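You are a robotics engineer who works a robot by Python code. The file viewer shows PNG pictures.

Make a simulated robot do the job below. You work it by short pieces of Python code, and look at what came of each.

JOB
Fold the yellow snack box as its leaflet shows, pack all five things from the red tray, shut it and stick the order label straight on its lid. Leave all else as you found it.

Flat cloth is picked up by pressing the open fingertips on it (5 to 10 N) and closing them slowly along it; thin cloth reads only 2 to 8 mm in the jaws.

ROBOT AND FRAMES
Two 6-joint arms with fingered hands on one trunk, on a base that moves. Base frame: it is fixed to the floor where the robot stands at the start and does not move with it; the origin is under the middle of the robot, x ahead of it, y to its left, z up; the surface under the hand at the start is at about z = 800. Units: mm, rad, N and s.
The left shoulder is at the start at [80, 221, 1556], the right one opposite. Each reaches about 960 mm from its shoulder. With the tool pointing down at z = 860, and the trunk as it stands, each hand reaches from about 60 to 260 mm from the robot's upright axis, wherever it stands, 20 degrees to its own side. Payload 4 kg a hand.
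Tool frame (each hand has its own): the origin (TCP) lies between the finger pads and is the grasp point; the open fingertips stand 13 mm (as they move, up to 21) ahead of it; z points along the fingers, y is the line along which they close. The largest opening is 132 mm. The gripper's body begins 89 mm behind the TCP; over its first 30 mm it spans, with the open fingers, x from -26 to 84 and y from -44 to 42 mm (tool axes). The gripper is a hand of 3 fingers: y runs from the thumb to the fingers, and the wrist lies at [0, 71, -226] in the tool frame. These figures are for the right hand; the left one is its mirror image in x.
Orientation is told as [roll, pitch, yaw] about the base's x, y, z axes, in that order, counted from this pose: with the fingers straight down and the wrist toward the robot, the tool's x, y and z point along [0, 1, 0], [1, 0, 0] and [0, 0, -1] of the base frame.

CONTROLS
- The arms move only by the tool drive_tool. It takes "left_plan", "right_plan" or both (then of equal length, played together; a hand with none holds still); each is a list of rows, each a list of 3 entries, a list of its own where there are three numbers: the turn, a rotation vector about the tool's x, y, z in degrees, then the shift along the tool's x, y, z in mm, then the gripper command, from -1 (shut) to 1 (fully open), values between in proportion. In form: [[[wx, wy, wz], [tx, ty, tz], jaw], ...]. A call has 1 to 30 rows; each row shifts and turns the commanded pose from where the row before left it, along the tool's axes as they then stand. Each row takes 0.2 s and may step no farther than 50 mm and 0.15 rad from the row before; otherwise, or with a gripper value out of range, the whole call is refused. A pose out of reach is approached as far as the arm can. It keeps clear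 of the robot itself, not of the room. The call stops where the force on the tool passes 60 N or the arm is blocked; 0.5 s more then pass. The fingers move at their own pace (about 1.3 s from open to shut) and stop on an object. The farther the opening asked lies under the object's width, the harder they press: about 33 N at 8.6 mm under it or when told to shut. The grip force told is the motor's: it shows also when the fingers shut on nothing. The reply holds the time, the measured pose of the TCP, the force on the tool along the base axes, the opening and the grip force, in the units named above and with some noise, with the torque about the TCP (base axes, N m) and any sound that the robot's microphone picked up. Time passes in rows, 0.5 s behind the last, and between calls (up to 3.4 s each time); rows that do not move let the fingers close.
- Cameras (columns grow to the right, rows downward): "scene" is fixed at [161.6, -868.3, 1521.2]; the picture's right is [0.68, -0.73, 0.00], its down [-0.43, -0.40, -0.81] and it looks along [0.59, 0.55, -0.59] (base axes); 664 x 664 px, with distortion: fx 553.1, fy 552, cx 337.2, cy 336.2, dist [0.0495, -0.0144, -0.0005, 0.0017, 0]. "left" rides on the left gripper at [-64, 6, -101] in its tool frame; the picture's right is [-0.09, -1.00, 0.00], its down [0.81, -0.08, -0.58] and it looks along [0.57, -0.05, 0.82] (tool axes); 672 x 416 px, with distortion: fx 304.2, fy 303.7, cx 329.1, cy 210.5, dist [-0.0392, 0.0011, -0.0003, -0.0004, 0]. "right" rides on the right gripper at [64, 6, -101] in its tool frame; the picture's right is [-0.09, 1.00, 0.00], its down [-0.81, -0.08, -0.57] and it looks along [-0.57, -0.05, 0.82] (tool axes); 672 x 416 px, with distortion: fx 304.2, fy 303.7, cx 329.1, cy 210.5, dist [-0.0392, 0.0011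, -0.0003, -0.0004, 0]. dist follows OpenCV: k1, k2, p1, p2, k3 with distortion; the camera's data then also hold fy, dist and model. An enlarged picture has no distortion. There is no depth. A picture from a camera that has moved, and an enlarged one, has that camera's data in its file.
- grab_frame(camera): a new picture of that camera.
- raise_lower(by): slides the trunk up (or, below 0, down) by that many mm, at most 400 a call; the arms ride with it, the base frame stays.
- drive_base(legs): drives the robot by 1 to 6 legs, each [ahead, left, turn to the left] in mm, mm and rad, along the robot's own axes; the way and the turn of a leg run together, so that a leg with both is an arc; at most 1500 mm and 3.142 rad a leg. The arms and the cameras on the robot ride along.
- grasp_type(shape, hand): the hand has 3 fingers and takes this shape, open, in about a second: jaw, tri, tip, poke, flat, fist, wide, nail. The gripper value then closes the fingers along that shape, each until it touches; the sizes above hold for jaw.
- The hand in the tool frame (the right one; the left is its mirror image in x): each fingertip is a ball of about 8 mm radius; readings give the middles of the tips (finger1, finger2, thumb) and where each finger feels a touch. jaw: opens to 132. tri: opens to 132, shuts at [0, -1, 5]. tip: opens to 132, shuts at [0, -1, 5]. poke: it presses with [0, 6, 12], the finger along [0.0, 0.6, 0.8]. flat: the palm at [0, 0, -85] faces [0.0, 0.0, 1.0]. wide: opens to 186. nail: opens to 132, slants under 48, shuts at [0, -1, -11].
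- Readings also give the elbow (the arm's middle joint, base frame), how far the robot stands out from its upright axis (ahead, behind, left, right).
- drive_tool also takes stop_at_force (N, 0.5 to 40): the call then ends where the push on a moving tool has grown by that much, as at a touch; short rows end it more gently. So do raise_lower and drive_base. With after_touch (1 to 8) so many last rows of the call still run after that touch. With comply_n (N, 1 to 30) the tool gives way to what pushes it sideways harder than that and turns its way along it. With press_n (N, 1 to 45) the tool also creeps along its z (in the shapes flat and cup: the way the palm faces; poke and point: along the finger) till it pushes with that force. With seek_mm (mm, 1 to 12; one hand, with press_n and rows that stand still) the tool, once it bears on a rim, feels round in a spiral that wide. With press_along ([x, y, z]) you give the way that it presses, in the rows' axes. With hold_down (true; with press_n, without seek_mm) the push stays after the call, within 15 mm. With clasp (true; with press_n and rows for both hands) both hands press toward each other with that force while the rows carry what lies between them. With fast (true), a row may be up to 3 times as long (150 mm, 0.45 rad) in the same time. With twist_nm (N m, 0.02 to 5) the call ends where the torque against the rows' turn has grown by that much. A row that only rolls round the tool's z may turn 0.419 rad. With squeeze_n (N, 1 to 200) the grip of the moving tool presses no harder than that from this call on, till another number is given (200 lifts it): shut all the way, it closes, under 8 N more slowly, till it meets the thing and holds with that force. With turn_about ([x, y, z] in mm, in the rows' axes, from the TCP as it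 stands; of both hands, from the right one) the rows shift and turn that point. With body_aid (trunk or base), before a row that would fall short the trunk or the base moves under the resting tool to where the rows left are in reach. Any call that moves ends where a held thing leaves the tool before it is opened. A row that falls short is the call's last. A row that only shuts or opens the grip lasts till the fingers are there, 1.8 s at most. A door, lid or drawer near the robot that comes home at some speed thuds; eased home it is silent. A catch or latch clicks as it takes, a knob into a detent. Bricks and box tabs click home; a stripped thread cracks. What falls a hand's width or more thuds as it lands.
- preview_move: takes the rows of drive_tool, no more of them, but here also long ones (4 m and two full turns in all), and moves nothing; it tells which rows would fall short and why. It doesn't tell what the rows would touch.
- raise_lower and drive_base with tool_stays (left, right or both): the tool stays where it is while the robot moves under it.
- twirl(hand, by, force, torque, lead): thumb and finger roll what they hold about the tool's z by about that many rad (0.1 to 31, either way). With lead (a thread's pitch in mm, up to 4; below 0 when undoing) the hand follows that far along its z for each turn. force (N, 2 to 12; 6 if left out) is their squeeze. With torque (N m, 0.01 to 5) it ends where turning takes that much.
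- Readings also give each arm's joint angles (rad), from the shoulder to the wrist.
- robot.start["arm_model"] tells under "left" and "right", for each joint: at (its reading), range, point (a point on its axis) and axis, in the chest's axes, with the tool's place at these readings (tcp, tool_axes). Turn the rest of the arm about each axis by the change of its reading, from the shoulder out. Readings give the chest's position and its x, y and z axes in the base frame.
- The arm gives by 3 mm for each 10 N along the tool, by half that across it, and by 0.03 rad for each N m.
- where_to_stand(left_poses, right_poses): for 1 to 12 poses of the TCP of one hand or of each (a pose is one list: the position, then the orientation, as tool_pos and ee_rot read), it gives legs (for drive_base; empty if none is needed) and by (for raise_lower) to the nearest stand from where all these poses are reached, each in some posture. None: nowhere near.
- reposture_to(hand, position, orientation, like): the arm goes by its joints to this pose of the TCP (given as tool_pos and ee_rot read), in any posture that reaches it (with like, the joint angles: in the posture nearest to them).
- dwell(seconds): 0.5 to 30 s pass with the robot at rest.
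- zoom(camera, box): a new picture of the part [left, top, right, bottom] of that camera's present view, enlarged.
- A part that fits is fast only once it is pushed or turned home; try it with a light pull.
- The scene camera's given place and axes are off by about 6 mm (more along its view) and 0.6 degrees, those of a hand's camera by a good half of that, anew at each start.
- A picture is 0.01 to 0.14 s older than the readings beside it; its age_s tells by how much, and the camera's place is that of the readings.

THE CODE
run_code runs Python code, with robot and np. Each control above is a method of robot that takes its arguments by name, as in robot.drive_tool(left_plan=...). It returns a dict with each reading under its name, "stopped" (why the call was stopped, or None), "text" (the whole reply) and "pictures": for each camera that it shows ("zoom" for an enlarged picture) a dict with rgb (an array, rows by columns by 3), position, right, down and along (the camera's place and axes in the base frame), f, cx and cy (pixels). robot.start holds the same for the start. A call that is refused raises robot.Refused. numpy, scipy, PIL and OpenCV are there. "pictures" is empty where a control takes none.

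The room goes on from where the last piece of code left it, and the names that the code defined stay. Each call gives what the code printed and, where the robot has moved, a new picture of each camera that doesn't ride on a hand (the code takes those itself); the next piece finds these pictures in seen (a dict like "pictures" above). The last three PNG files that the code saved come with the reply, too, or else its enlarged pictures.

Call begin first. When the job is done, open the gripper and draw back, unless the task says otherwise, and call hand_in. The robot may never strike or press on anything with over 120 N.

Request:
begin()

```text
The code runs in /workdir/runs/start0.
time_s: 0.0
left_tool_pos: [728.4, 219.9, 1025.6]
left_ee_rot: [0.0, -0.499, 0.0]
left_force: [0.0, -0.1, 0.6]
left_wrist_torque: [0.0, 0.03, 0.01]
left_width: 132.1
left_finger_force: 0.2
left_shape: jaw
left_fingertips: [[-12.2, 73.4, 4.8], [11.9, 74.2, 5.1], [0.8, -75.5, 3.9]]
left_joint angles: [0.0, 0.641, 0.0, 0.99, 0.0, -1.824, 0.0]
left_elbow: [335.1, 222.7, 1276.8]
right_tool_pos: [625.9, -266.6, 971.8]
right_ee_rot: [0.0, 0.002, 0.0]
right_force: [-0.1, 0.0, -0.1]
right_wrist_torque: [0.0, 0.0, -0.01]
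right_width: 131.7
right_finger_force: 0.1
right_shape: jaw
right_fingertips: [[11.2, 74.8, 4.6], [-11.8, 73.4, 4.7], [-0.1, -75.2, 3.7]]
right_joint angles: [0.077, 0.784, 0.0, 0.548, -0.054, -2.026, -0.082]
right_elbow: [370.2, -243.2, 1317.3]
trunk travel left (down, up): [-809.0, 31.0]
robot x, y, heading: [2.2, 0.3, 0.004]
stands out: [807.0, 290.0, 292.0, 310.0]
chest position: [6.5, -0.2, 1555.5]
chest axes: [[1.0, 0.0, -0.0037], [0.0, 1.0, 0.0001], [0.0037, -0.0001, 1.0]]
at 0 s; pictures: scene
```

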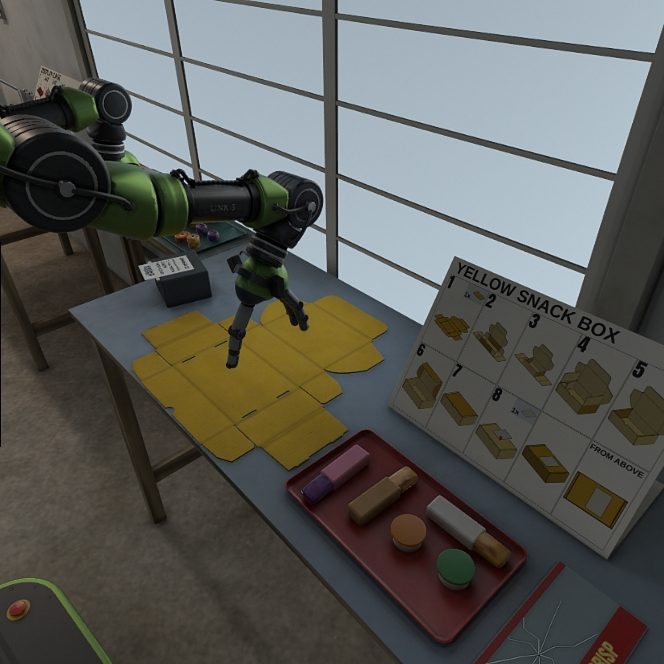

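```python
from PIL import Image
import cv2, os, json
def save(p, name):
    Image.fromarray(np.asarray(p['rgb']).astype(np.uint8)).save(name)
print(robot.start.keys())
r=robot.zoom(camera='scene', box=[385,250,664,560])
save(r['pictures']['zoom'],'a.png')
print({k:(v if k!='rgb' else v.shape) for k,v in r['pictures']['zoom'].items()})
r=robot.grab_frame(camera='left'); save(r['pictures']['left'],'b.png')
r=robot.grab_frame(camera='right'); save(r['pictures']['right'],'c.png')
print({k:(v if k!='rgb' else v.shape) for k,v in r['pictures']['right'].items()})
print(robot.start['arm_model'])
```

```text
dict_keys(['stopped', 'text', 'time_s', 'left_tool_pos', 'left_ee_rot', 'left_force', 'left_wrist_torque', 'left_width', 'left_finger_force', 'left_shape', 'left_fingertips', 'left_joint angles', 'left_elbow', 'right_tool_pos', 'right_ee_rot', 'right_force', 'right_wrist_torque', 'right_width', 'right_finger_force', 'right_shape', 'right_fingertips', 'right_joint angles', 'right_elbow', 'trunk travel left (down, up)', 'robot x, y, heading', 'stands out', 'chest position', 'chest axes', 'pictures', 'arm_model'])
{'position': array([ 161.6, -868.3, 1521.2]), 'right': array([ 0.6796, -0.7336,  0.    ]), 'down': array([-0.4344, -0.4024, -0.8059]), 'along': array([ 0.5912,  0.5477, -0.5921]), 'f': 1189.8, 'cx': -51.3, 'cy': 185.2, 'age_s': 0.045, 'rgb': (664, 664, 3)}
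{'position': array([ 634. , -203.3, 1071.1]), 'right': array([ 9.956e-01, -9.400e-02, -8.000e-04]), 'down': array([-0.0764, -0.8146,  0.575 ]), 'along': array([-0.0547, -0.5724, -0.8182]), 'f': 304.2, 'cx': 329.1, 'cy': 210.5, 'fy': 303.7, 'dist': array([-0.0392,  0.0011, -0.0003, -0.0004,  0.    ]), 'model': 'radial', 'age_s': 0.04, 'rgb': (416, 672, 3)}
{'left': {'at': [0.0, 0.63984, 0.0, 0.98908, 0.0, -1.82439, -0.00017], 'range': [[-1.8675, 1.8675], [-1.15192, 2.16421], [0.0, 0.0], [0.03491, 2.56563], [-2.86234, 2.86234], [-2.00713, 2.00713], [-3.00197, 3.00197]], 'point': [[73.8, 221.0, 104.0], [74.2, 221.0, 0.4], [141.7, 221.0, -89.6], [329.6, 221.0, -276.8], [441.1, 221.0, -307.9], [673.3, 221.0, -293.5], [659.9, 221.0, -362.2]], 'axis': [[-0.0037, 0.0001, 1.0], [0.0, -1.0, 0.0001], [0.0, 0.0, 0.0], [0.0, -1.0, 0.0001], [-0.9981, 0.0, -0.0618], [0.0, -1.0, 0.0001], [0.1906, 0.0001, 0.9817]], 'slides': [False, False, False, False, False, False, False], 'tcp': [720.9, 221.0, -525.1], 'tool_axes': [[0.0001, 1.0, -0.0001], [0.8745, -0.0001, 0.485], [0.485, -0.0001, -0.8745]]}, 'right': {'at': [0.0761, 0.7833, 0.0, 0.54856, -0.05428, -2.02563, -0.08238], 'range': [[-1.8675, 1.8675], [-1.15192, 2.16421], [0.0, 0.0], [0.03491, 2.56563], [-2.86234, 2.86234], [-2.00713, 2.00713], [-3.00197, 3.00197]], 'point': [[73.8, -220.6, 104.1], [74.2, -220.6, 0.5], [153.6, -226.7, -79.0], [365.7, -242.8, -237.4], [463.0, -250.2, -299.8], [688.5, -267.4, -354.0], [643.9, -267.4, -407.9]], 'axis': [[0.0037, -0.0001, -1.0], [-0.0761, -0.9971, -0.0002], [0.0, 0.0, 0.0], [-0.0761, -0.9971, -0.0002], [0.9696, -0.0739, -0.233], [-0.0634, -0.9966, 0.0525], [-0.6381, 0.0, -0.77]], 'slides': [False, False, False, False, False, False, False], 'tcp': [619.2, -267.5, -580.0], 'tool_axes': [[0.0001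, 1.0, -0.0001], [1.0, -0.0001, 0.0061], [0.0061, -0.0001, -1.0]]}}
at 0 s; pictures: a.png, b.png, c.png
```

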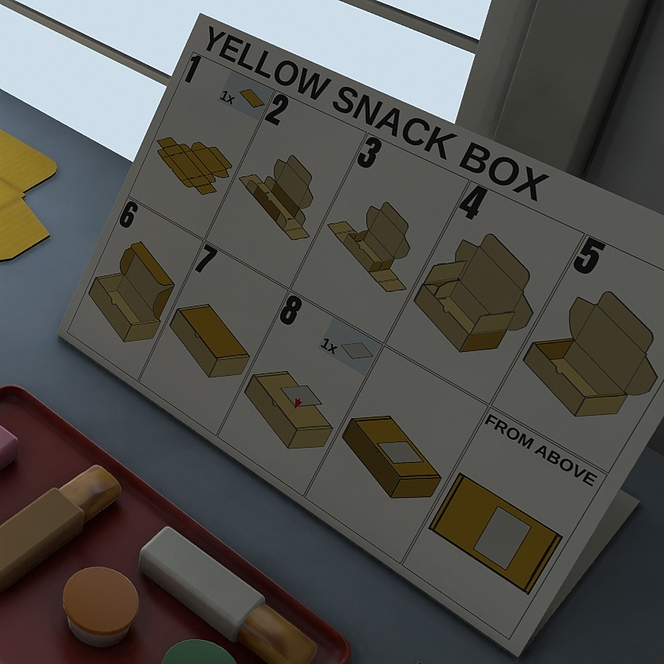

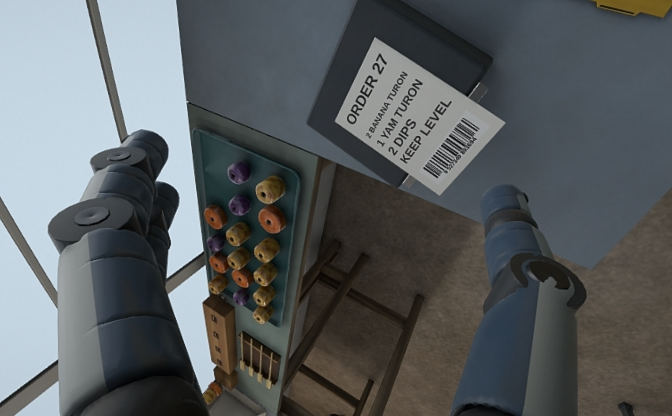

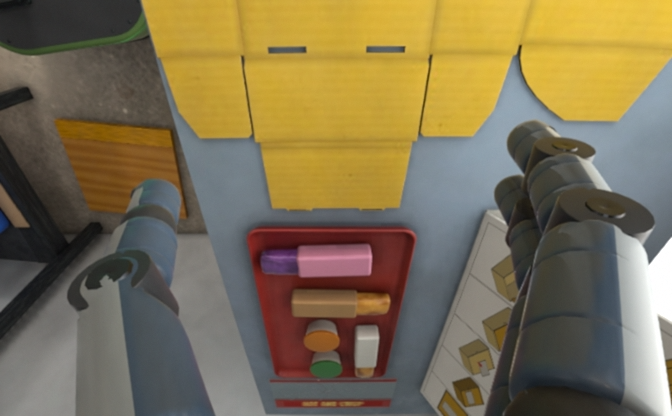

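```python
def bright(p, g=2.0):
    a=np.asarray(p['rgb']).astype(float)*g
    return np.clip(a,0,255).astype(np.uint8)
def zs(cam, box, name, g=1.0):
    r=robot.zoom(camera=cam, box=box)
    p=r['pictures']['zoom']
    Image.fromarray(bright(p,g)).save(name)
    return p
zs('scene',[425,275,525,375],'a.png',2.2)
zs('scene',[500,305,620,425],'b.png',2.2)
zs('scene',[575,350,664,460],'c.png',2.2)
```

```text
at 0 s; pictures: a.png, b.png, c.png
```

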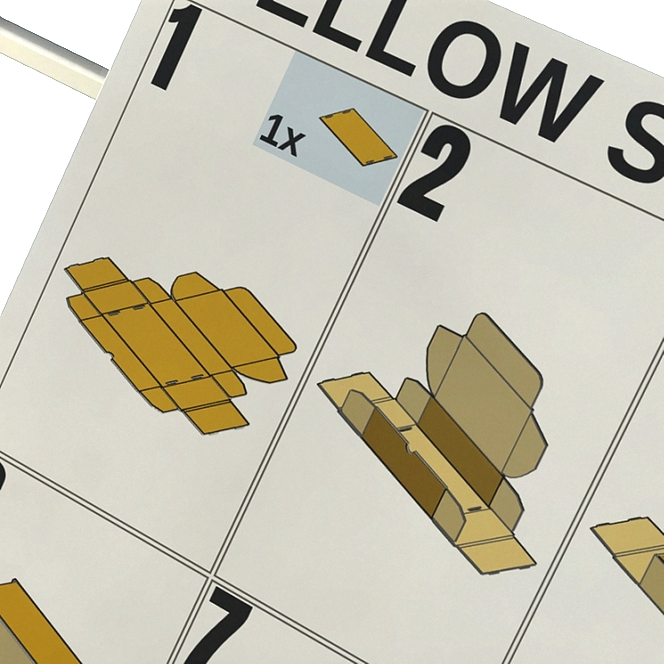

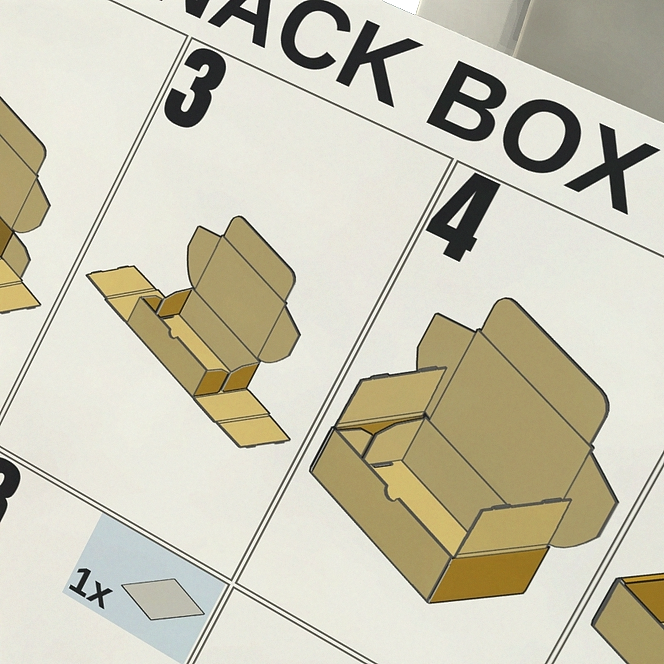

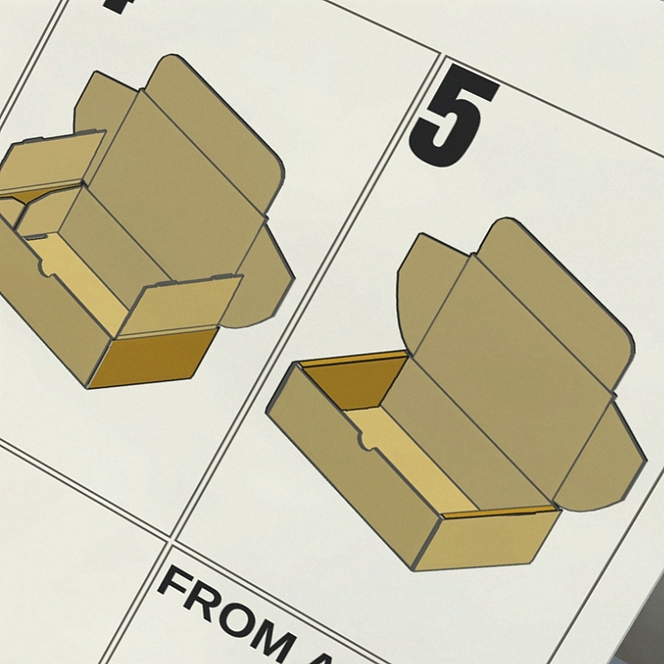

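```python
zs('scene',[390,335,490,435],'a.png',2.2)
zs('scene',[465,380,575,490],'b.png',2.2)
zs('scene',[550,435,655,540],'c.png',2.2)
```

```text
at 0 s; pictures: a.png, b.png, c.png
```

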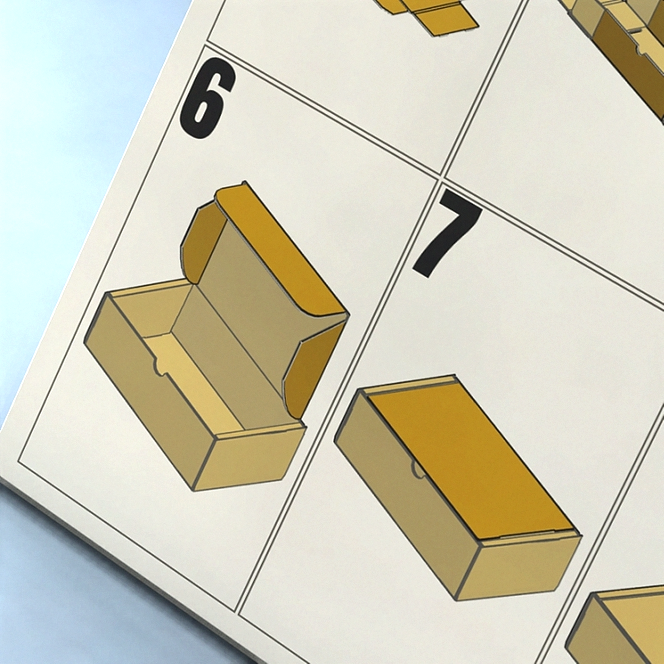

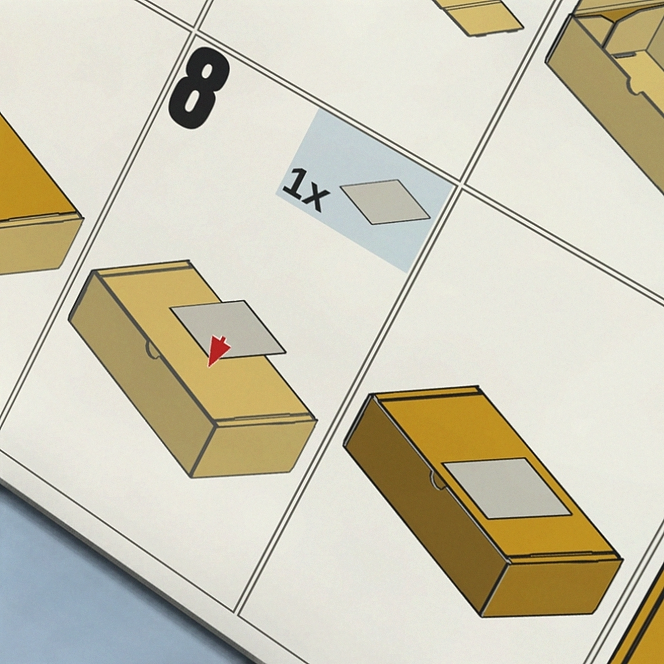

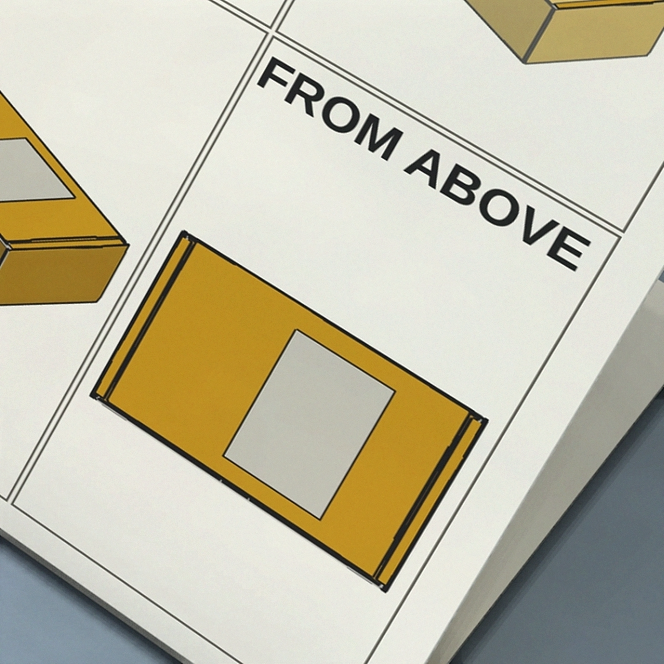

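```python
zs('scene',[120,270,400,480],'a.png',1.5)
zs('scene',[275,410,545,660],'b.png',1.8)
zs('scene',[120,225,230,325],'c.png',1.8)
print(robot.start['text'])
print([m for m in dir(robot) if not m.startswith('_')])
```

```text
time_s: 0.0
left_tool_pos: [728.4, 219.9, 1025.6]
left_ee_rot: [0.0, -0.499, 0.0]
left_force: [0.0, -0.1, 0.6]
left_wrist_torque: [0.0, 0.03, 0.01]
left_width: 132.1
left_finger_force: 0.2
left_shape: jaw
left_fingertips: [[-12.2, 73.4, 4.8], [11.9, 74.2, 5.1], [0.8, -75.5, 3.9]]
left_joint angles: [0.0, 0.641, 0.0, 0.99, 0.0, -1.824, 0.0]
left_elbow: [335.1, 222.7, 1276.8]
right_tool_pos: [625.9, -266.6, 971.8]
right_ee_rot: [0.0, 0.002, 0.0]
right_force: [-0.1, 0.0, -0.1]
right_wrist_torque: [0.0, 0.0, -0.01]
right_width: 131.7
right_finger_force: 0.1
right_shape: jaw
right_fingertips: [[11.2, 74.8, 4.6], [-11.8, 73.4, 4.7], [-0.1, -75.2, 3.7]]
right_joint angles: [0.077, 0.784, 0.0, 0.548, -0.054, -2.026, -0.082]
right_elbow: [370.2, -243.2, 1317.3]
trunk travel left (down, up): [-809.0, 31.0]
robot x, y, heading: [2.2, 0.3, 0.004]
stands out: [807.0, 290.0, 292.0, 310.0]
chest position: [6.5, -0.2, 1555.5]
chest axes: [[1.0, 0.0, -0.0037], [0.0, 1.0, 0.0001], [0.0037, -0.0001, 1.0]]
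['Refused', 'start']
at 0 s; pictures: a.png, b.png, c.png
```

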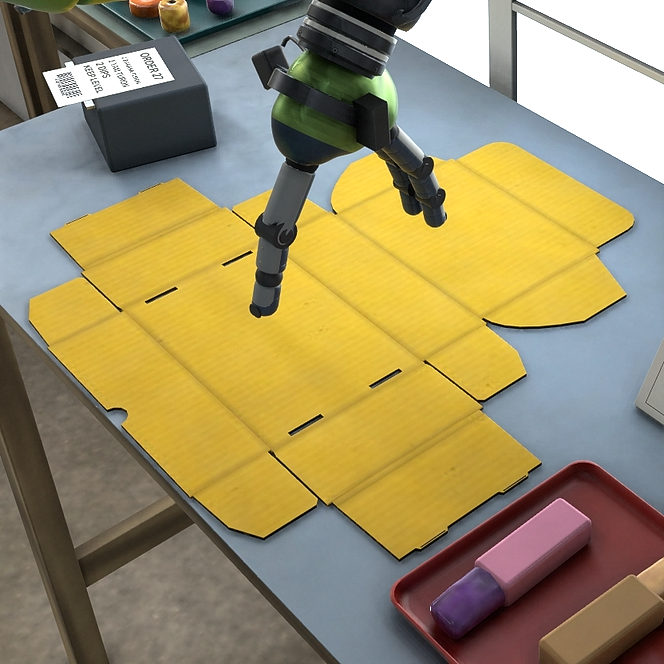

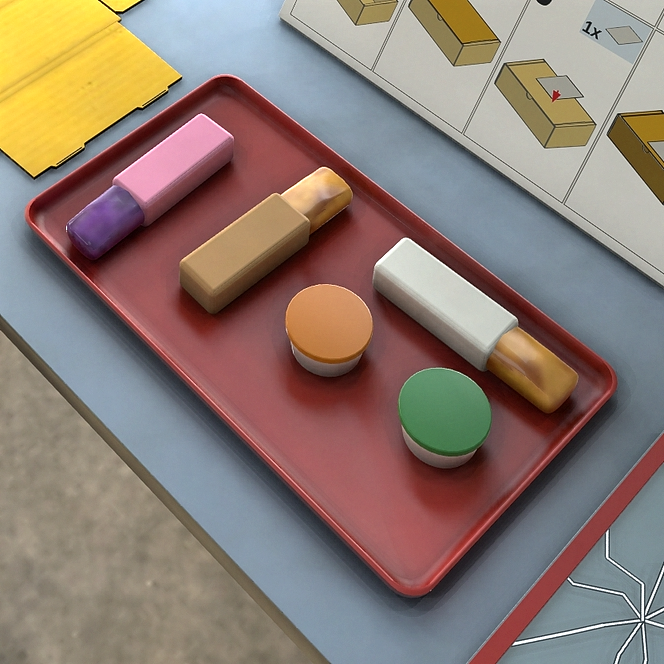

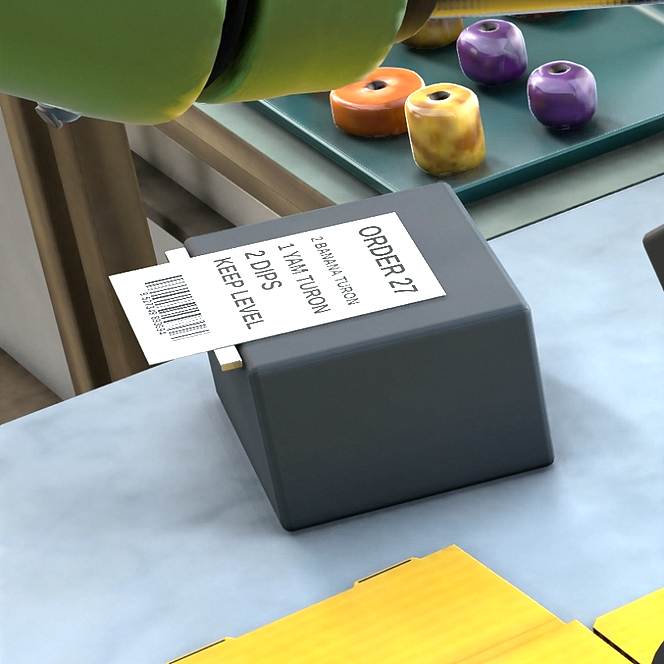

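```python
from scipy.spatial.transform import Rotation as Rot
np.set_printoptions(precision=2, suppress=True, linewidth=160)
R0=np.array([[0,1,0],[1,0,0],[0,0,-1.]]).T
def rpy2R(e): return Rot.from_euler('xyz',e).as_matrix()@R0
def R2rpy(R): return Rot.from_matrix(R@R0.T).as_euler('xyz')
def camM(p): return np.array([p['right'],p['down'],p['along']],float)
def proj(p,X):
    X=np.atleast_2d(np.array(X,float)); c=(X-np.array(p['position']))@camM(p).T
    x=c[:,0]/c[:,2]; y=c[:,1]/c[:,2]
    if 'dist' in p and p['dist'] is not None:
        k1,k2,p1,p2,k3=p['dist']; r2=x*x+y*y; rad=1+k1*r2+k2*r2*r2+k3*r2**3
        x,y=x*rad+2*p1*x*y+p2*(r2+2*x*x), y*rad+p1*(r2+2*y*y)+2*p2*x*y
    return np.stack([p['f']*x+p['cx'],p.get('fy',p['f'])*y+p['cy']],1)
def ray(p,uv):
    uv=np.atleast_2d(np.array(uv,float))
    K=np.array([[p['f'],0,p['cx']],[0,p.get('fy',p['f']),p['cy']],[0,0,1.]])
    d=np.array(p['dist'],float) if 'dist' in p else np.zeros(5)
    n=cv2.undistortPoints(uv.reshape(-1,1,2),K,d).reshape(-1,2)
    v=np.c_[n,np.ones(len(n))]@camM(p)
    return v/np.linalg.norm(v,axis=1,keepdims=True)
def onz(p,uv,z):
    v=ray(p,uv); o=np.array(p['position']); t=(z-o[2])/v[:,2]
    return o+v*t[:,None]
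def onplane(p,uv,P0,n):
    v=ray(p,uv); o=np.array(p['position']); t=((np.array(P0)-o)@np.array(n))/(v@np.array(n))
    return o+v*t[:,None]
def tri(obs):
    A=np.zeros((3,3));b=np.zeros(3)
    for p,uv in obs:
        v=ray(p,uv)[0]; M=np.eye(3)-np.outer(v,v); A+=M; b+=M@np.array(p['position'])
    X=np.linalg.solve(A,b)
    return X,[float(np.linalg.norm(np.cross(X-np.array(p['position']),ray(p,uv)[0]))) for p,uv in obs]
def topmap(p,z,xr,yr,s=1.5,g=1.0,grid=50):
    # picture up = +x, picture left = +y
    xs=np.arange(xr[1],xr[0],-1/s); ys=np.arange(yr[1],yr[0],-1/s)
    XX,YY=np.meshgrid(xs,ys,indexing='ij')
    P=np.stack([XX.ravel(),YY.ravel(),np.full(XX.size,z)],1)
    uv=proj(p,P).reshape(len(xs),len(ys),2).astype(np.float32)
    c=((P-np.array(p['position']))@np.array(p['along'])).reshape(len(xs),len(ys))
    uv[c<=1]=-100
    im=cv2.remap(bright(p,g),uv[...,0],uv[...,1],cv2.INTER_CUBIC)
    if grid:
        for x in range(int(np.ceil(xr[0]/grid))*grid,int(xr[1]),grid):
            r=int(round((xr[1]-x)*s)); im[min(r,len(xs)-1),::4]=(255,0,0); cv2.putText(im,str(x),(2,r-2),0,0.4,(255,255,255),1)
        for y in range(int(np.ceil(yr[0]/grid))*grid,int(yr[1]),grid):
            c=int(round((yr[1]-y)*s)); im[::4,min(c,len(ys)-1)]=(255,0,0); cv2.putText(im,str(y),(c+2,12),0,0.4,(255,255,255),1)
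    return im
S0=robot.start['pictures']['scene']
print({k:(v if k!='rgb' else v.shape) for k,v in S0.items()})
Image.fromarray(topmap(S0,800,(350,1050),(-800,450),s=1.0,g=1.6)).save('a.png')
pz=zs('scene',[120,270,400,480],'c.png',1.5)
Image.fromarray(topmap(pz,800,(420,960),(-320,260),s=1.8,g=1.5)).save('b.png')
```

```text
{'position': array([ 161.6, -868.3, 1521.2]), 'right': array([ 0.68, -0.73,  0.  ]), 'down': array([-0.43, -0.4 , -0.81]), 'along': array([ 0.59,  0.55, -0.59]), 'f': 553.1, 'cx': 337.2, 'cy': 336.2, 'fy': 552.0, 'dist': array([ 0.05, -0.01, -0.  ,  0.  ,  0.  ]), 'model': 'radial', 'age_s': 0.045, 'rgb': (664, 664, 3)}
at 0 s; pictures: a.png, c.png, b.png
```

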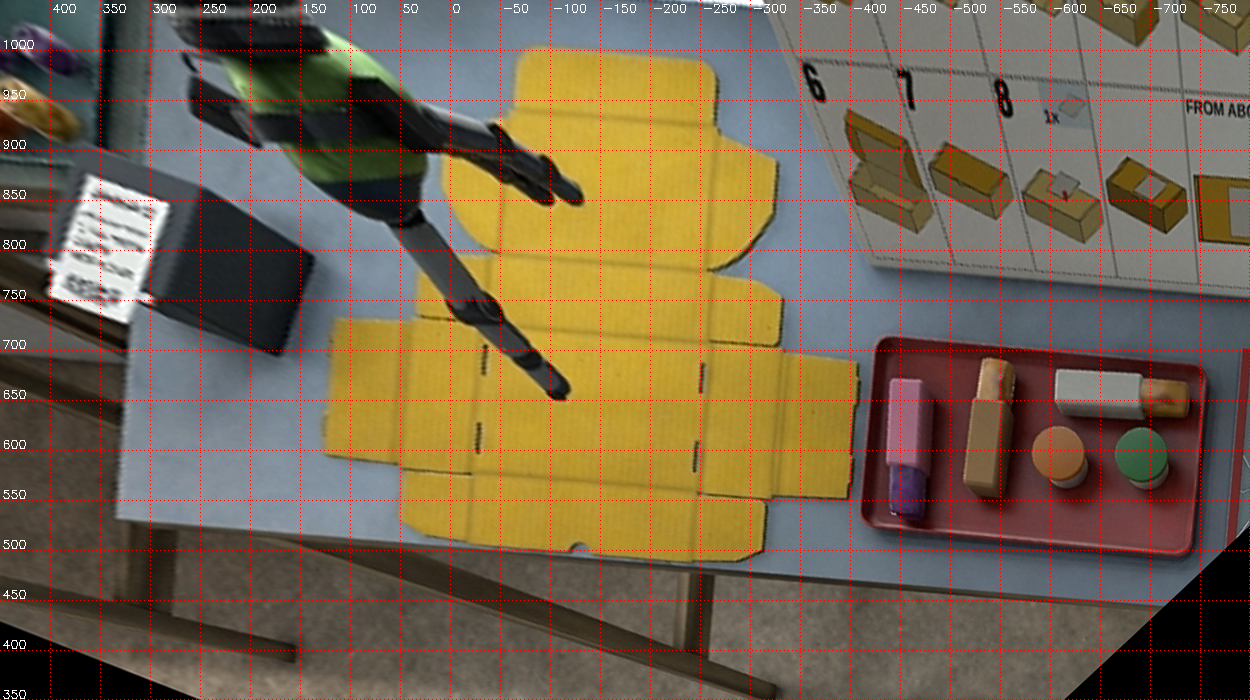

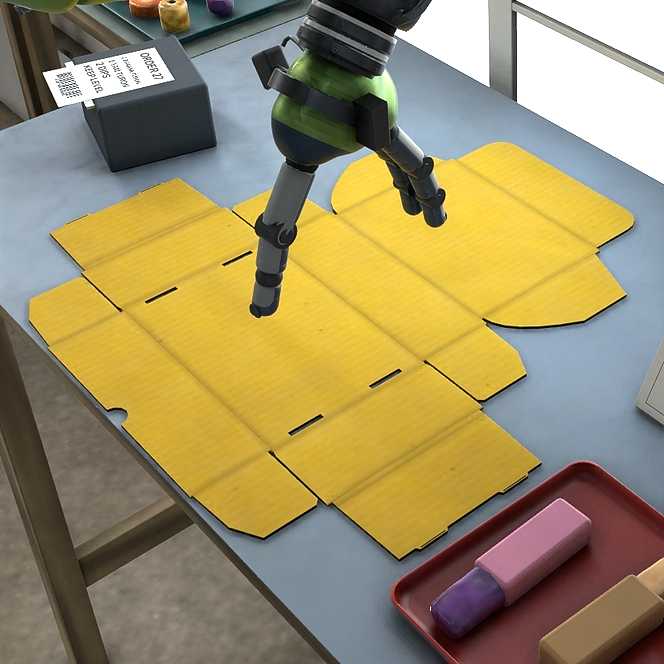

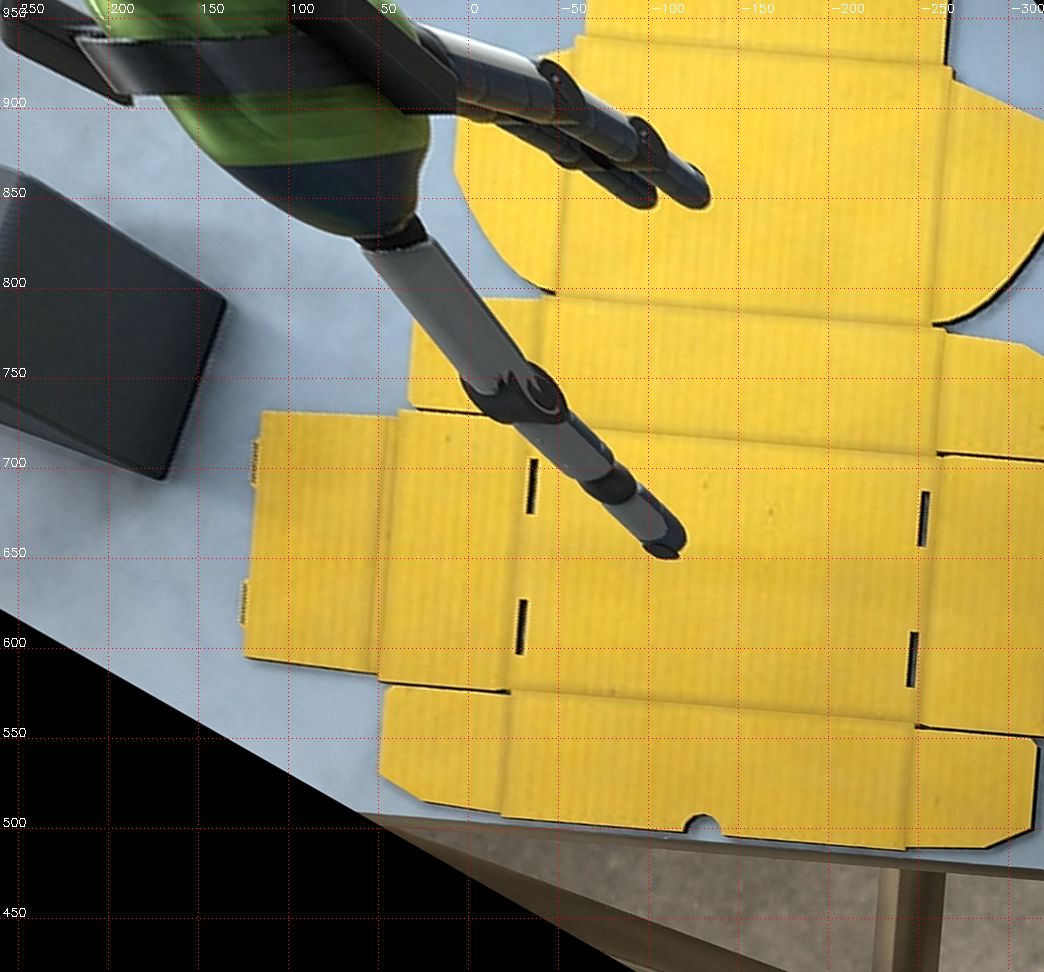

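```python
from scipy.optimize import least_squares
AM=robot.start['arm_model']
ST=dict(robot.start)
def upd(r):
    for k,v in r.items():
        if k not in('pictures',): ST[k]=v
    return r
def chest(dz=0,dxy=(0,0)):
    return np.array(ST['chest position'])+[dxy[0],dxy[1],dz], np.array(ST['chest axes']).T
IDX=[0,1,3,4,5,6]
def fk(h,q,ch=None):
    m=AM[h]; cp,cR=ch if ch is not None else chest()
    R=np.eye(3); t=np.zeros(3); pts=[]
    for i in range(7):
        p=np.array(m['point'][i]); pts.append(R@p+t)
        if i==2: continue
        a=np.array(m['axis'][i]); a=a/np.linalg.norm(a)
        Ri=Rot.from_rotvec(a*(q[i]-m['at'][i])).as_matrix()
        t=R@(p-Ri@p)+t; R=R@Ri
    P=R@np.array(m['tcp'])+t; T=R@np.array(m['tool_axes']).T
    return cp+cR@P, cR@T, np.array([cp+cR@p for p in pts])
def ik(h,P,R,q0=None,ch=None,margin=0.03):
    m=AM[h]; q0=np.array(ST[h+'_joint angles'] if q0 is None else q0,float)
    lo=np.array([m['range'][i][0]+margin for i in IDX]); hi=np.array([m['range'][i][1]-margin for i in IDX])
    def f(x):
        q=np.zeros(7); q[IDX]=x; p,T,_=fk(h,q,ch)
        return np.r_[(p-P),200*Rot.from_matrix(T@R.T).as_rotvec()]
    s=least_squares(f,np.clip(q0[IDX],lo+1e-4,hi-1e-4),bounds=(lo,hi),max_nfev=60)
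    q=np.zeros(7); q[IDX]=s.x
    return q,float(np.linalg.norm(s.fun))
def ikall(h,P,R,ch=None):
    out=[]
    for a in(-2,-0.7,0.7,2):
        for b in(-1.2,1.2):
            for c in(-1.8,0,1.8):
                q,e=ik(h,P,R,[0,0.7,0,1.0,a,b,c],ch)
                if e<1 and not any(np.abs(q-o).max()<0.05 for o in out): out.append(q)
    return out
def pose(h): return np.array(ST[h+'_tool_pos'],float), rpy2R(ST[h+'_ee_rot'])
for h in('left','right'):
    p,T,pts=fk(h,ST[h+'_joint angles']); print(h,p,R2rpy(T),pose(h)[0]); print(pts)
for dz in (0,-100,-200,-300):
  for yaw in (0,0.8,1.57,3.14,-1.57,-0.8):
    s=ikall('right',np.array([640,-137,815.]),rpy2R([0,0,yaw]),chest(dz))
    print(dz,yaw,[np.round(q,2).tolist() for q in s])
```

```text
left [ 726.39  220.87 1028.88] [ 0.   -0.51  0.  ] [ 728.4  219.9 1025.6]
[[  80.68  220.79 1659.25]
 [  80.7   220.8  1555.65]
 [ 147.97  220.81 1465.48]
 [ 335.4   220.83 1277.8 ]
 [ 446.85  220.83 1246.52]
 [ 679.07  220.83 1260.54]
 [ 665.59  220.84 1191.86]]
right [ 623.65 -268.11  973.45] [ 0. -0. -0.] [ 625.9 -266.6  971.8]
[[  80.69 -220.81 1659.3 ]
 [  80.7  -220.8  1555.7 ]
 [ 159.86 -226.97 1475.96]
 [ 371.47 -243.25 1316.93]
 [ 468.54 -250.73 1254.18]
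 [ 693.83 -268.13 1199.18]
 [ 649.02 -268.07 1145.45]]
0 0 []
0 0.8 []
0 1.57 []
0 3.14 [[-0.17, 0.54, 0.0, 0.47, -0.34, -0.34, -2.69], [-0.17, 0.54, 0.0, 0.47, 2.81, 0.34, 0.45]]
0 -1.57 []
0 -0.8 []
-100 0 []
-100 0.8 []
-100 1.57 [[-0.27, 0.71, 0.0, 0.5, -0.67, -1.46, -1.14], [-0.27, 0.71, 0.0, 0.5, 2.47, 1.46, 2.0]]
-100 3.14 [[-0.17, 0.34, 0.0, 1.13, -0.16, -0.78, -2.9]]
-100 -1.57 [[-0.02, 0.58, 0.0, 0.73, -2.42, 1.36, -1.72], [-0.02, 0.58, 0.0, 0.73, 0.72, -1.36, 1.42]]
-100 -0.8 []
-200 0 []
-200 0.8 []
-200 1.57 [[-0.27, 0.58, 0.0, 1.04, -0.69, -1.78, -1.39], [-0.27, 0.58, 0.0, 1.04, 2.46, 1.78, 1.75]]
-200 3.14 [[-0.17, 0.32, 0.0, 1.45, -0.12, -1.08, -2.95]]
-200 -1.57 [[-0.02, 0.51, 0.0, 1.16, -2.44, 1.63, -1.49], [-0.02, 0.51, 0.0, 1.16, 0.7, -1.63, 1.65]]
-200 -0.8 [[-0.05, 0.69, 0.0, 0.84, 0.55, -1.97, 0.96], [-0.05, 0.7, 0.0, 0.84, -2.59, 1.97, -2.18]]
-300 0 []
-300 0.8 []
-300 1.57 []
-300 3.14 []
-300 -1.57 [[-0.02, 0.54, 0.0, 1.39, -2.41, 1.83, -1.31], [-0.02, 0.54, 0.0, 1.39, 0.73, -1.83, 1.83]]
-300 -0.8 []
at 0 s; pictures: none, as the robot has not moved
```

```python
from scipy.spatial.transform import Slerp
JAW={'left':1.0,'right':1.0}
CMD={'left':None,'right':None}
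def interp(P0,Ra,P1,Rb,step=40,astep=0.13,n=None):
    w=Rot.from_matrix(Ra.T@Rb).as_rotvec()
    if n is None: n=max(1,int(np.ceil(max(np.linalg.norm(P1-P0)/step,np.linalg.norm(w)/astep))))
    return [(P0+(P1-P0)*k/n, Ra@Rot.from_rotvec(w*k/n).as_matrix()) for k in range(1,n+1)]
def rows_from(P,R,seq):
    rows=[]
    for P1,R1,j in seq:
        w=np.degrees(Rot.from_matrix(R.T@R1).as_rotvec()); t=R.T@(P1-P)
        rows.append([[float(a) for a in w],[float(a) for a in t],float(j)]); P,R=P1,R1
    return rows
def brief(hs=('left','right')):
    for h in hs:
        print(' ',h[0].upper(),np.array(ST[h+'_tool_pos']),np.round(np.degrees(ST[h+'_ee_rot']),1),'F',np.array(ST[h+'_force']),'w',ST[h+'_width'],'g',ST[h+'_finger_force'],'q',np.round(ST[h+'_joint angles'],2))
KNOWN=set(robot.start.keys())
def extra(r):
    for l in r['text'].split('\n'):
        k=l.split(':')[0]
        if k not in KNOWN and l.strip(): print('  !',l)
def drive(**kw):
    r=upd(robot.drive_tool(**kw)); extra(r); return r
def start_pose(h):
    return CMD[h] if CMD[h] is not None else pose(h)
def follow(h,way,step=40,astep=0.13,keep=False,quiet=False,tail=0,**kw):
    """way: list of (P,R,jaw); None keeps the last"""
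    P,R=start_pose(h); seq=[]; Pc,Rc=P,R; j=JAW[h]
    for w in way:
        P1=Pc if w[0] is None else np.array(w[0],float); R1=Rc if len(w)<2 or w[1] is None else w[1]
        j0=j
        if len(w)>2 and w[2] is not None: j=w[2]
        it=interp(Pc,Rc,P1,R1,step,astep)
        for k,(a,b) in enumerate(it): seq.append((a,b,j0+(j-j0)*(k+1)/len(it)))
        Pc,Rc=P1,R1
    for _ in range(tail): seq.append(seq[-1])
    rows=rows_from(P,R,seq); r=None
    for i in range(0,len(rows),30):
        r=drive(**{h+'_plan':rows[i:i+30]},**kw); JAW[h]=rows[min(i+29,len(rows)-1)][2]
        if r['stopped']: print('  STOP',r['stopped']); CMD[h]=None; break
    else: CMD[h]=(Pc,Rc) if keep else None
    if not quiet: brief([h])
    return r
def go(h,P=None,R=None,jaw=None,**kw): return follow(h,[(P,R,jaw)],**kw)
def rel(h,d,**kw): return go(h,start_pose(h)[0]+np.array(d,float),**kw)
def D(r,p,y): return rpy2R(np.radians([r,p,y]))
def snap(cam,name=None,g=1.0):
    p=robot.grab_frame(camera=cam)['pictures'][cam]
    if name: Image.fromarray(bright(p,g)).save(name)
    return p
go('left',[660,330,1100],D(0,-30,0))
go('right',[660,-20,1080],D(0,-25,0))
pR1=snap('right','a.png')
Image.fromarray(topmap(pR1,802,(420,1040),(-460,200),s=1.6)).save('b.png')
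print(ST['text'])
```

```text
! left hand out of reach, approached as far as the arm can: row 3 (row 3: joint 5 at its end (1 is at the shoulder); short by 24.0 mm and 0.0 rad)
  ! left joints allow a turn about the tool's z of: [2.793, 0.0]
  L [ 688.   285.6 1069.3] [  0.  -29.5   0. ] F [-0.1  0.2 -0.7] w 132.1 g 0.0 q [ 0.12  0.51  0.    1.33 -0.02 -2.02 -0.13]
  ! right hand out of reach, approached as far as the arm can: row 1 (row 1: joint 5 at its end (1 is at the shoulder); short by 35.0 mm and 0.052 rad)
  ! right joints allow a turn about the tool's z of: [2.967, -2.967]
  R [ 627.9 -264.7  972.7] [0.  0.2 0. ] F [ 0.4 -0.1 -0.3] w 131.7 g 0.0 q [ 0.07  0.79  0.    0.53 -0.05 -2.02 -0.08]
time_s: 2.7
left_tool_pos: [688.0, 286.0, 1069.4]
left_ee_rot: [-0.002, -0.515, 0.0]
left_force: [-0.1, 0.8, -0.6]
left_wrist_torque: [-0.01, 0.01, 0.03]
left_width: 132.1
left_finger_force: 0.1
left_shape: jaw
left_fingertips: [[-12.2, 73.4, 4.8], [11.9, 74.2, 5.1], [0.8, -75.5, 3.9]]
left_joint angles: [0.117, 0.513, 0.0, 1.328, -0.023, -2.019, -0.126]
left_elbow: [294.0, 245.8, 1249.1]
right_tool_pos: [627.9, -264.7, 972.7]
right_ee_rot: [0.0, 0.003, 0.0]
right_force: [0.4, -0.1, -0.3]
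right_wrist_torque: [-0.02, 0.01, 0.01]
right_width: 131.7
right_finger_force: 0.0
right_shape: jaw
right_fingertips: [[11.2, 74.8, 4.6], [-11.8, 73.4, 4.7], [-0.1, -75.2, 3.7]]
right_joint angles: [0.072, 0.792, 0.0, 0.532, -0.051, -2.021, -0.077]
right_elbow: [370.0, -241.6, 1317.4]
right hand out of reach, approached as far as the arm can: row 1 (row 1: joint 5 at its end (1 is at the shoulder); short by 35.0 mm and 0.052 rad)
right joints allow a turn about the tool's z of: [2.967, -2.967]
trunk travel left (down, up): [-809.0, 31.0]
robot x, y, heading: [2.2, 0.3, 0.004]
stands out: [765.0, 290.0, 329.0, 306.0]
chest position: [6.4, 0.2, 1555.5]
chest axes: [[1.0, 0.0, -0.0037], [0.0, 1.0, -0.0001], [0.0037, 0.0001, 1.0]]
at 3 s; pictures: scene, a.png, b.png
```

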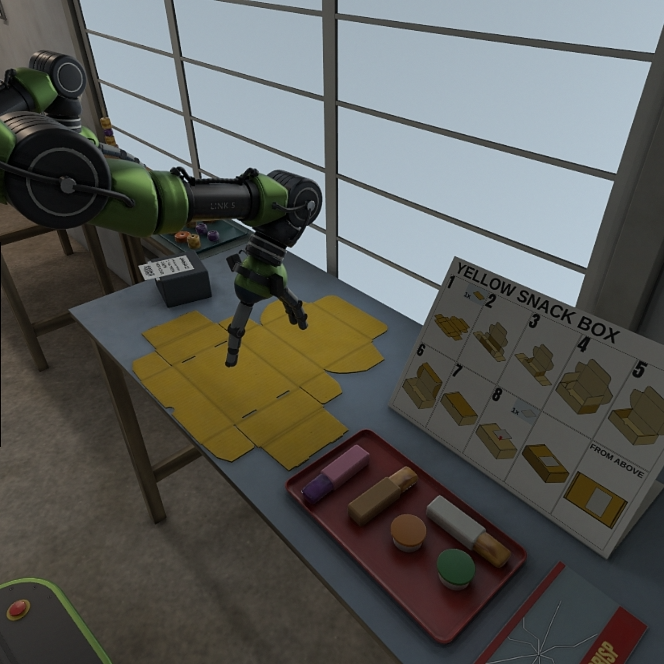

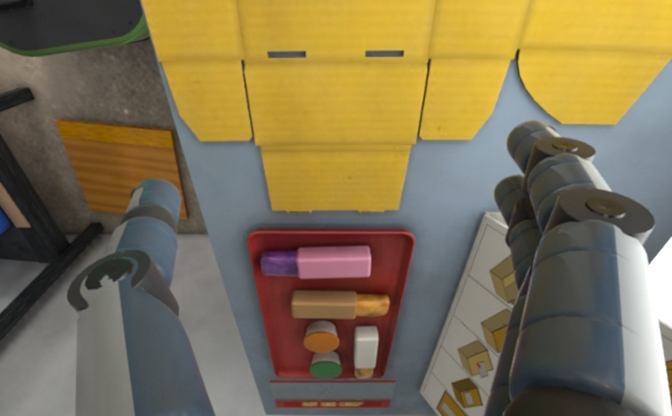

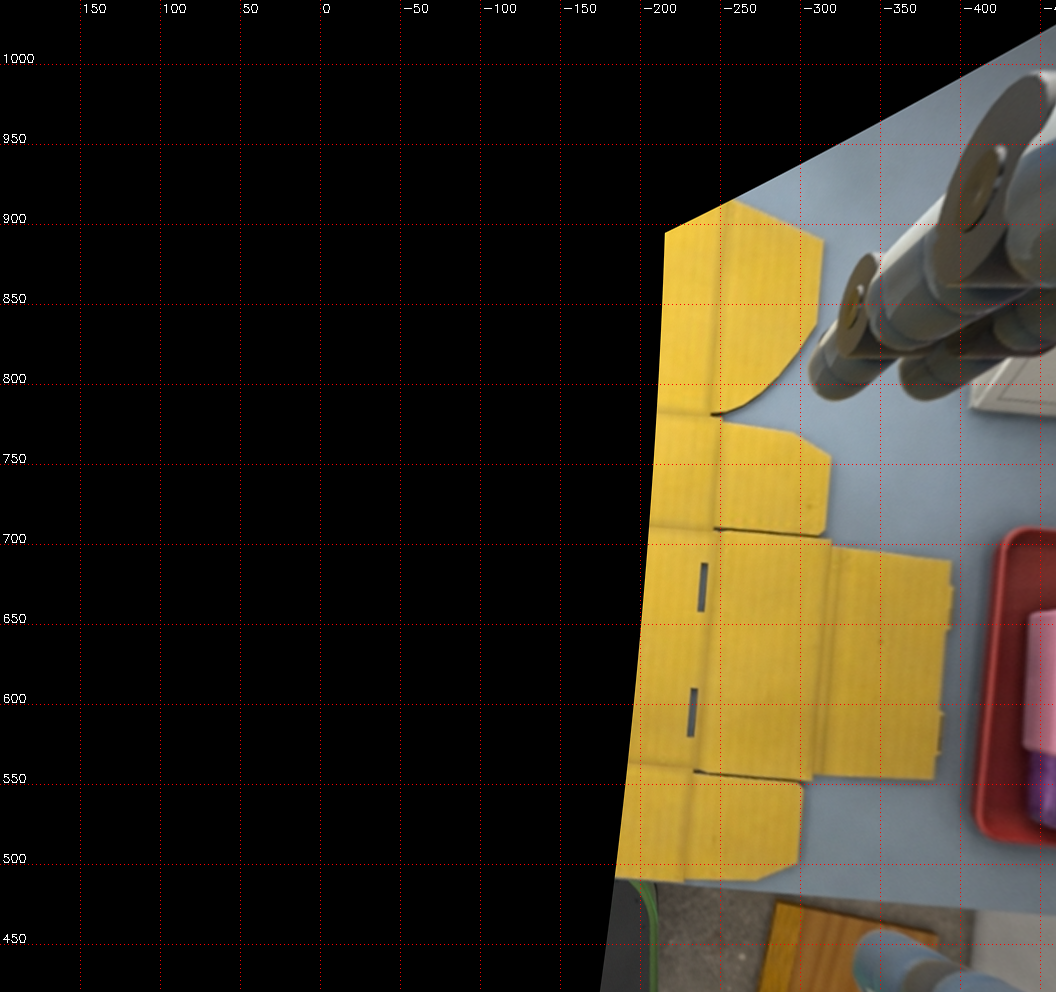

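```python
def shape(h,s):
    r=upd(robot.grasp_type(shape=s,hand=h)); extra(r); JAW[h]=1.0; return r
def setjaw(h,j,n=1,**kw):
    r=drive(**{h+'_plan':[[[0,0,0],[0,0,0],float(j)]]*n},**kw); JAW[h]=j; return r
def zp(cam,box): return robot.zoom(camera=cam,box=[float(b) for b in box])['pictures']['zoom']
tiles=[]
def tile(label):
    p=zp('scene',[190,230,340,380]); im=cv2.resize(bright(p,2.0),(440,440),interpolation=cv2.INTER_AREA)
    cv2.putText(im,label,(5,20),0,0.7,(255,0,0),2); tiles.append(im)
    print(label,ST['right_width'],ST['right_fingertips'])
tile('jaw open'); setjaw('right',-0.3); tile('jaw -0.3'); setjaw('right',-1); tile('jaw shut')
shape('right','nail'); tile('nail open'); setjaw('right',-0.35); tile('nail -.35'); pn=snap('right','b.png'); setjaw('right',-1); tile('nail shut'); snap('right','c.png')
shape('right','poke'); tile('poke'); shape('right','flat'); tile('flat'); shape('right','wide'); tile('wide')
Image.fromarray(np.vstack([np.hstack(tiles[i:i+3]) for i in (0,3,6)])).save('a.png')
```

```text
jaw open 131.7 [[11.2, 74.8, 4.6], [-11.8, 73.4, 4.7], [-0.1, -75.2, 3.7]]
  ! left_mean force: [0.01, -0.17, 0.24]
  ! right_mean force: [-0.08, 0.07, 0.08]
  ! right joints allow a turn about the tool's z of: [2.967, -2.967]
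jaw -0.3 45.7 [[11.7, 29.8, 4.3], [-11.9, 29.4, 5.2], [-0.1, -31.7, 3.5]]
  ! left_mean force: [0.14, -0.07, 0.02]
  ! right_mean force: [-0.03, 0.15, -0.18]
  ! right joints allow a turn about the tool's z of: [2.967, -2.967]
jaw shut 0.0 [[12.3, -0.4, 1.4], [-11.9, 0.5, 2.1], [-0.3, 3.5, -0.8]]
nail open 130.5 [[11.6, 68.7, 6.7], [-12.3, 68.8, 6.0], [-0.1, -66.2, 7.5]]
  ! left_mean force: [0.21, -0.05, -0.03]
  ! right_mean force: [-0.05, 0.13, 0.0]
  ! right joints allow a turn about the tool's z of: [2.967, -2.967]
nail -.35 42.1 [[12.4, 29.5, -11.4], [-11.7, 29.2, -11.0], [-0.8, -30.1, -11.3]]
  ! left_mean force: [-0.06, 0.02, 0.13]
  ! right_mean force: [0.14, -0.06, 0.16]
  ! right joints allow a turn about the tool's z of: [2.967, -2.967]
nail shut 0.0 [[12.2, 0.7, -13.2], [-12.4, 1.5, -13.6], [-0.3, 0.7, -17.3]]
poke 0.0 [[12.0, 14.4, -19.3], [-11.9, 14.4, -20.3], [-0.1, 26.3, -11.7]]
flat 0.0 [[12.2, 10.8, 14.0], [-12.7, 11.7, 14.7], [-0.1, 18.8, 2.8]]
wide 184.8 [[11.7, 97.4, -6.7], [-12.3, 98.0, -7.0], [0.3, -93.3, -7.7]]
at 17 s; pictures: scene, b.png, c.png, a.png
```

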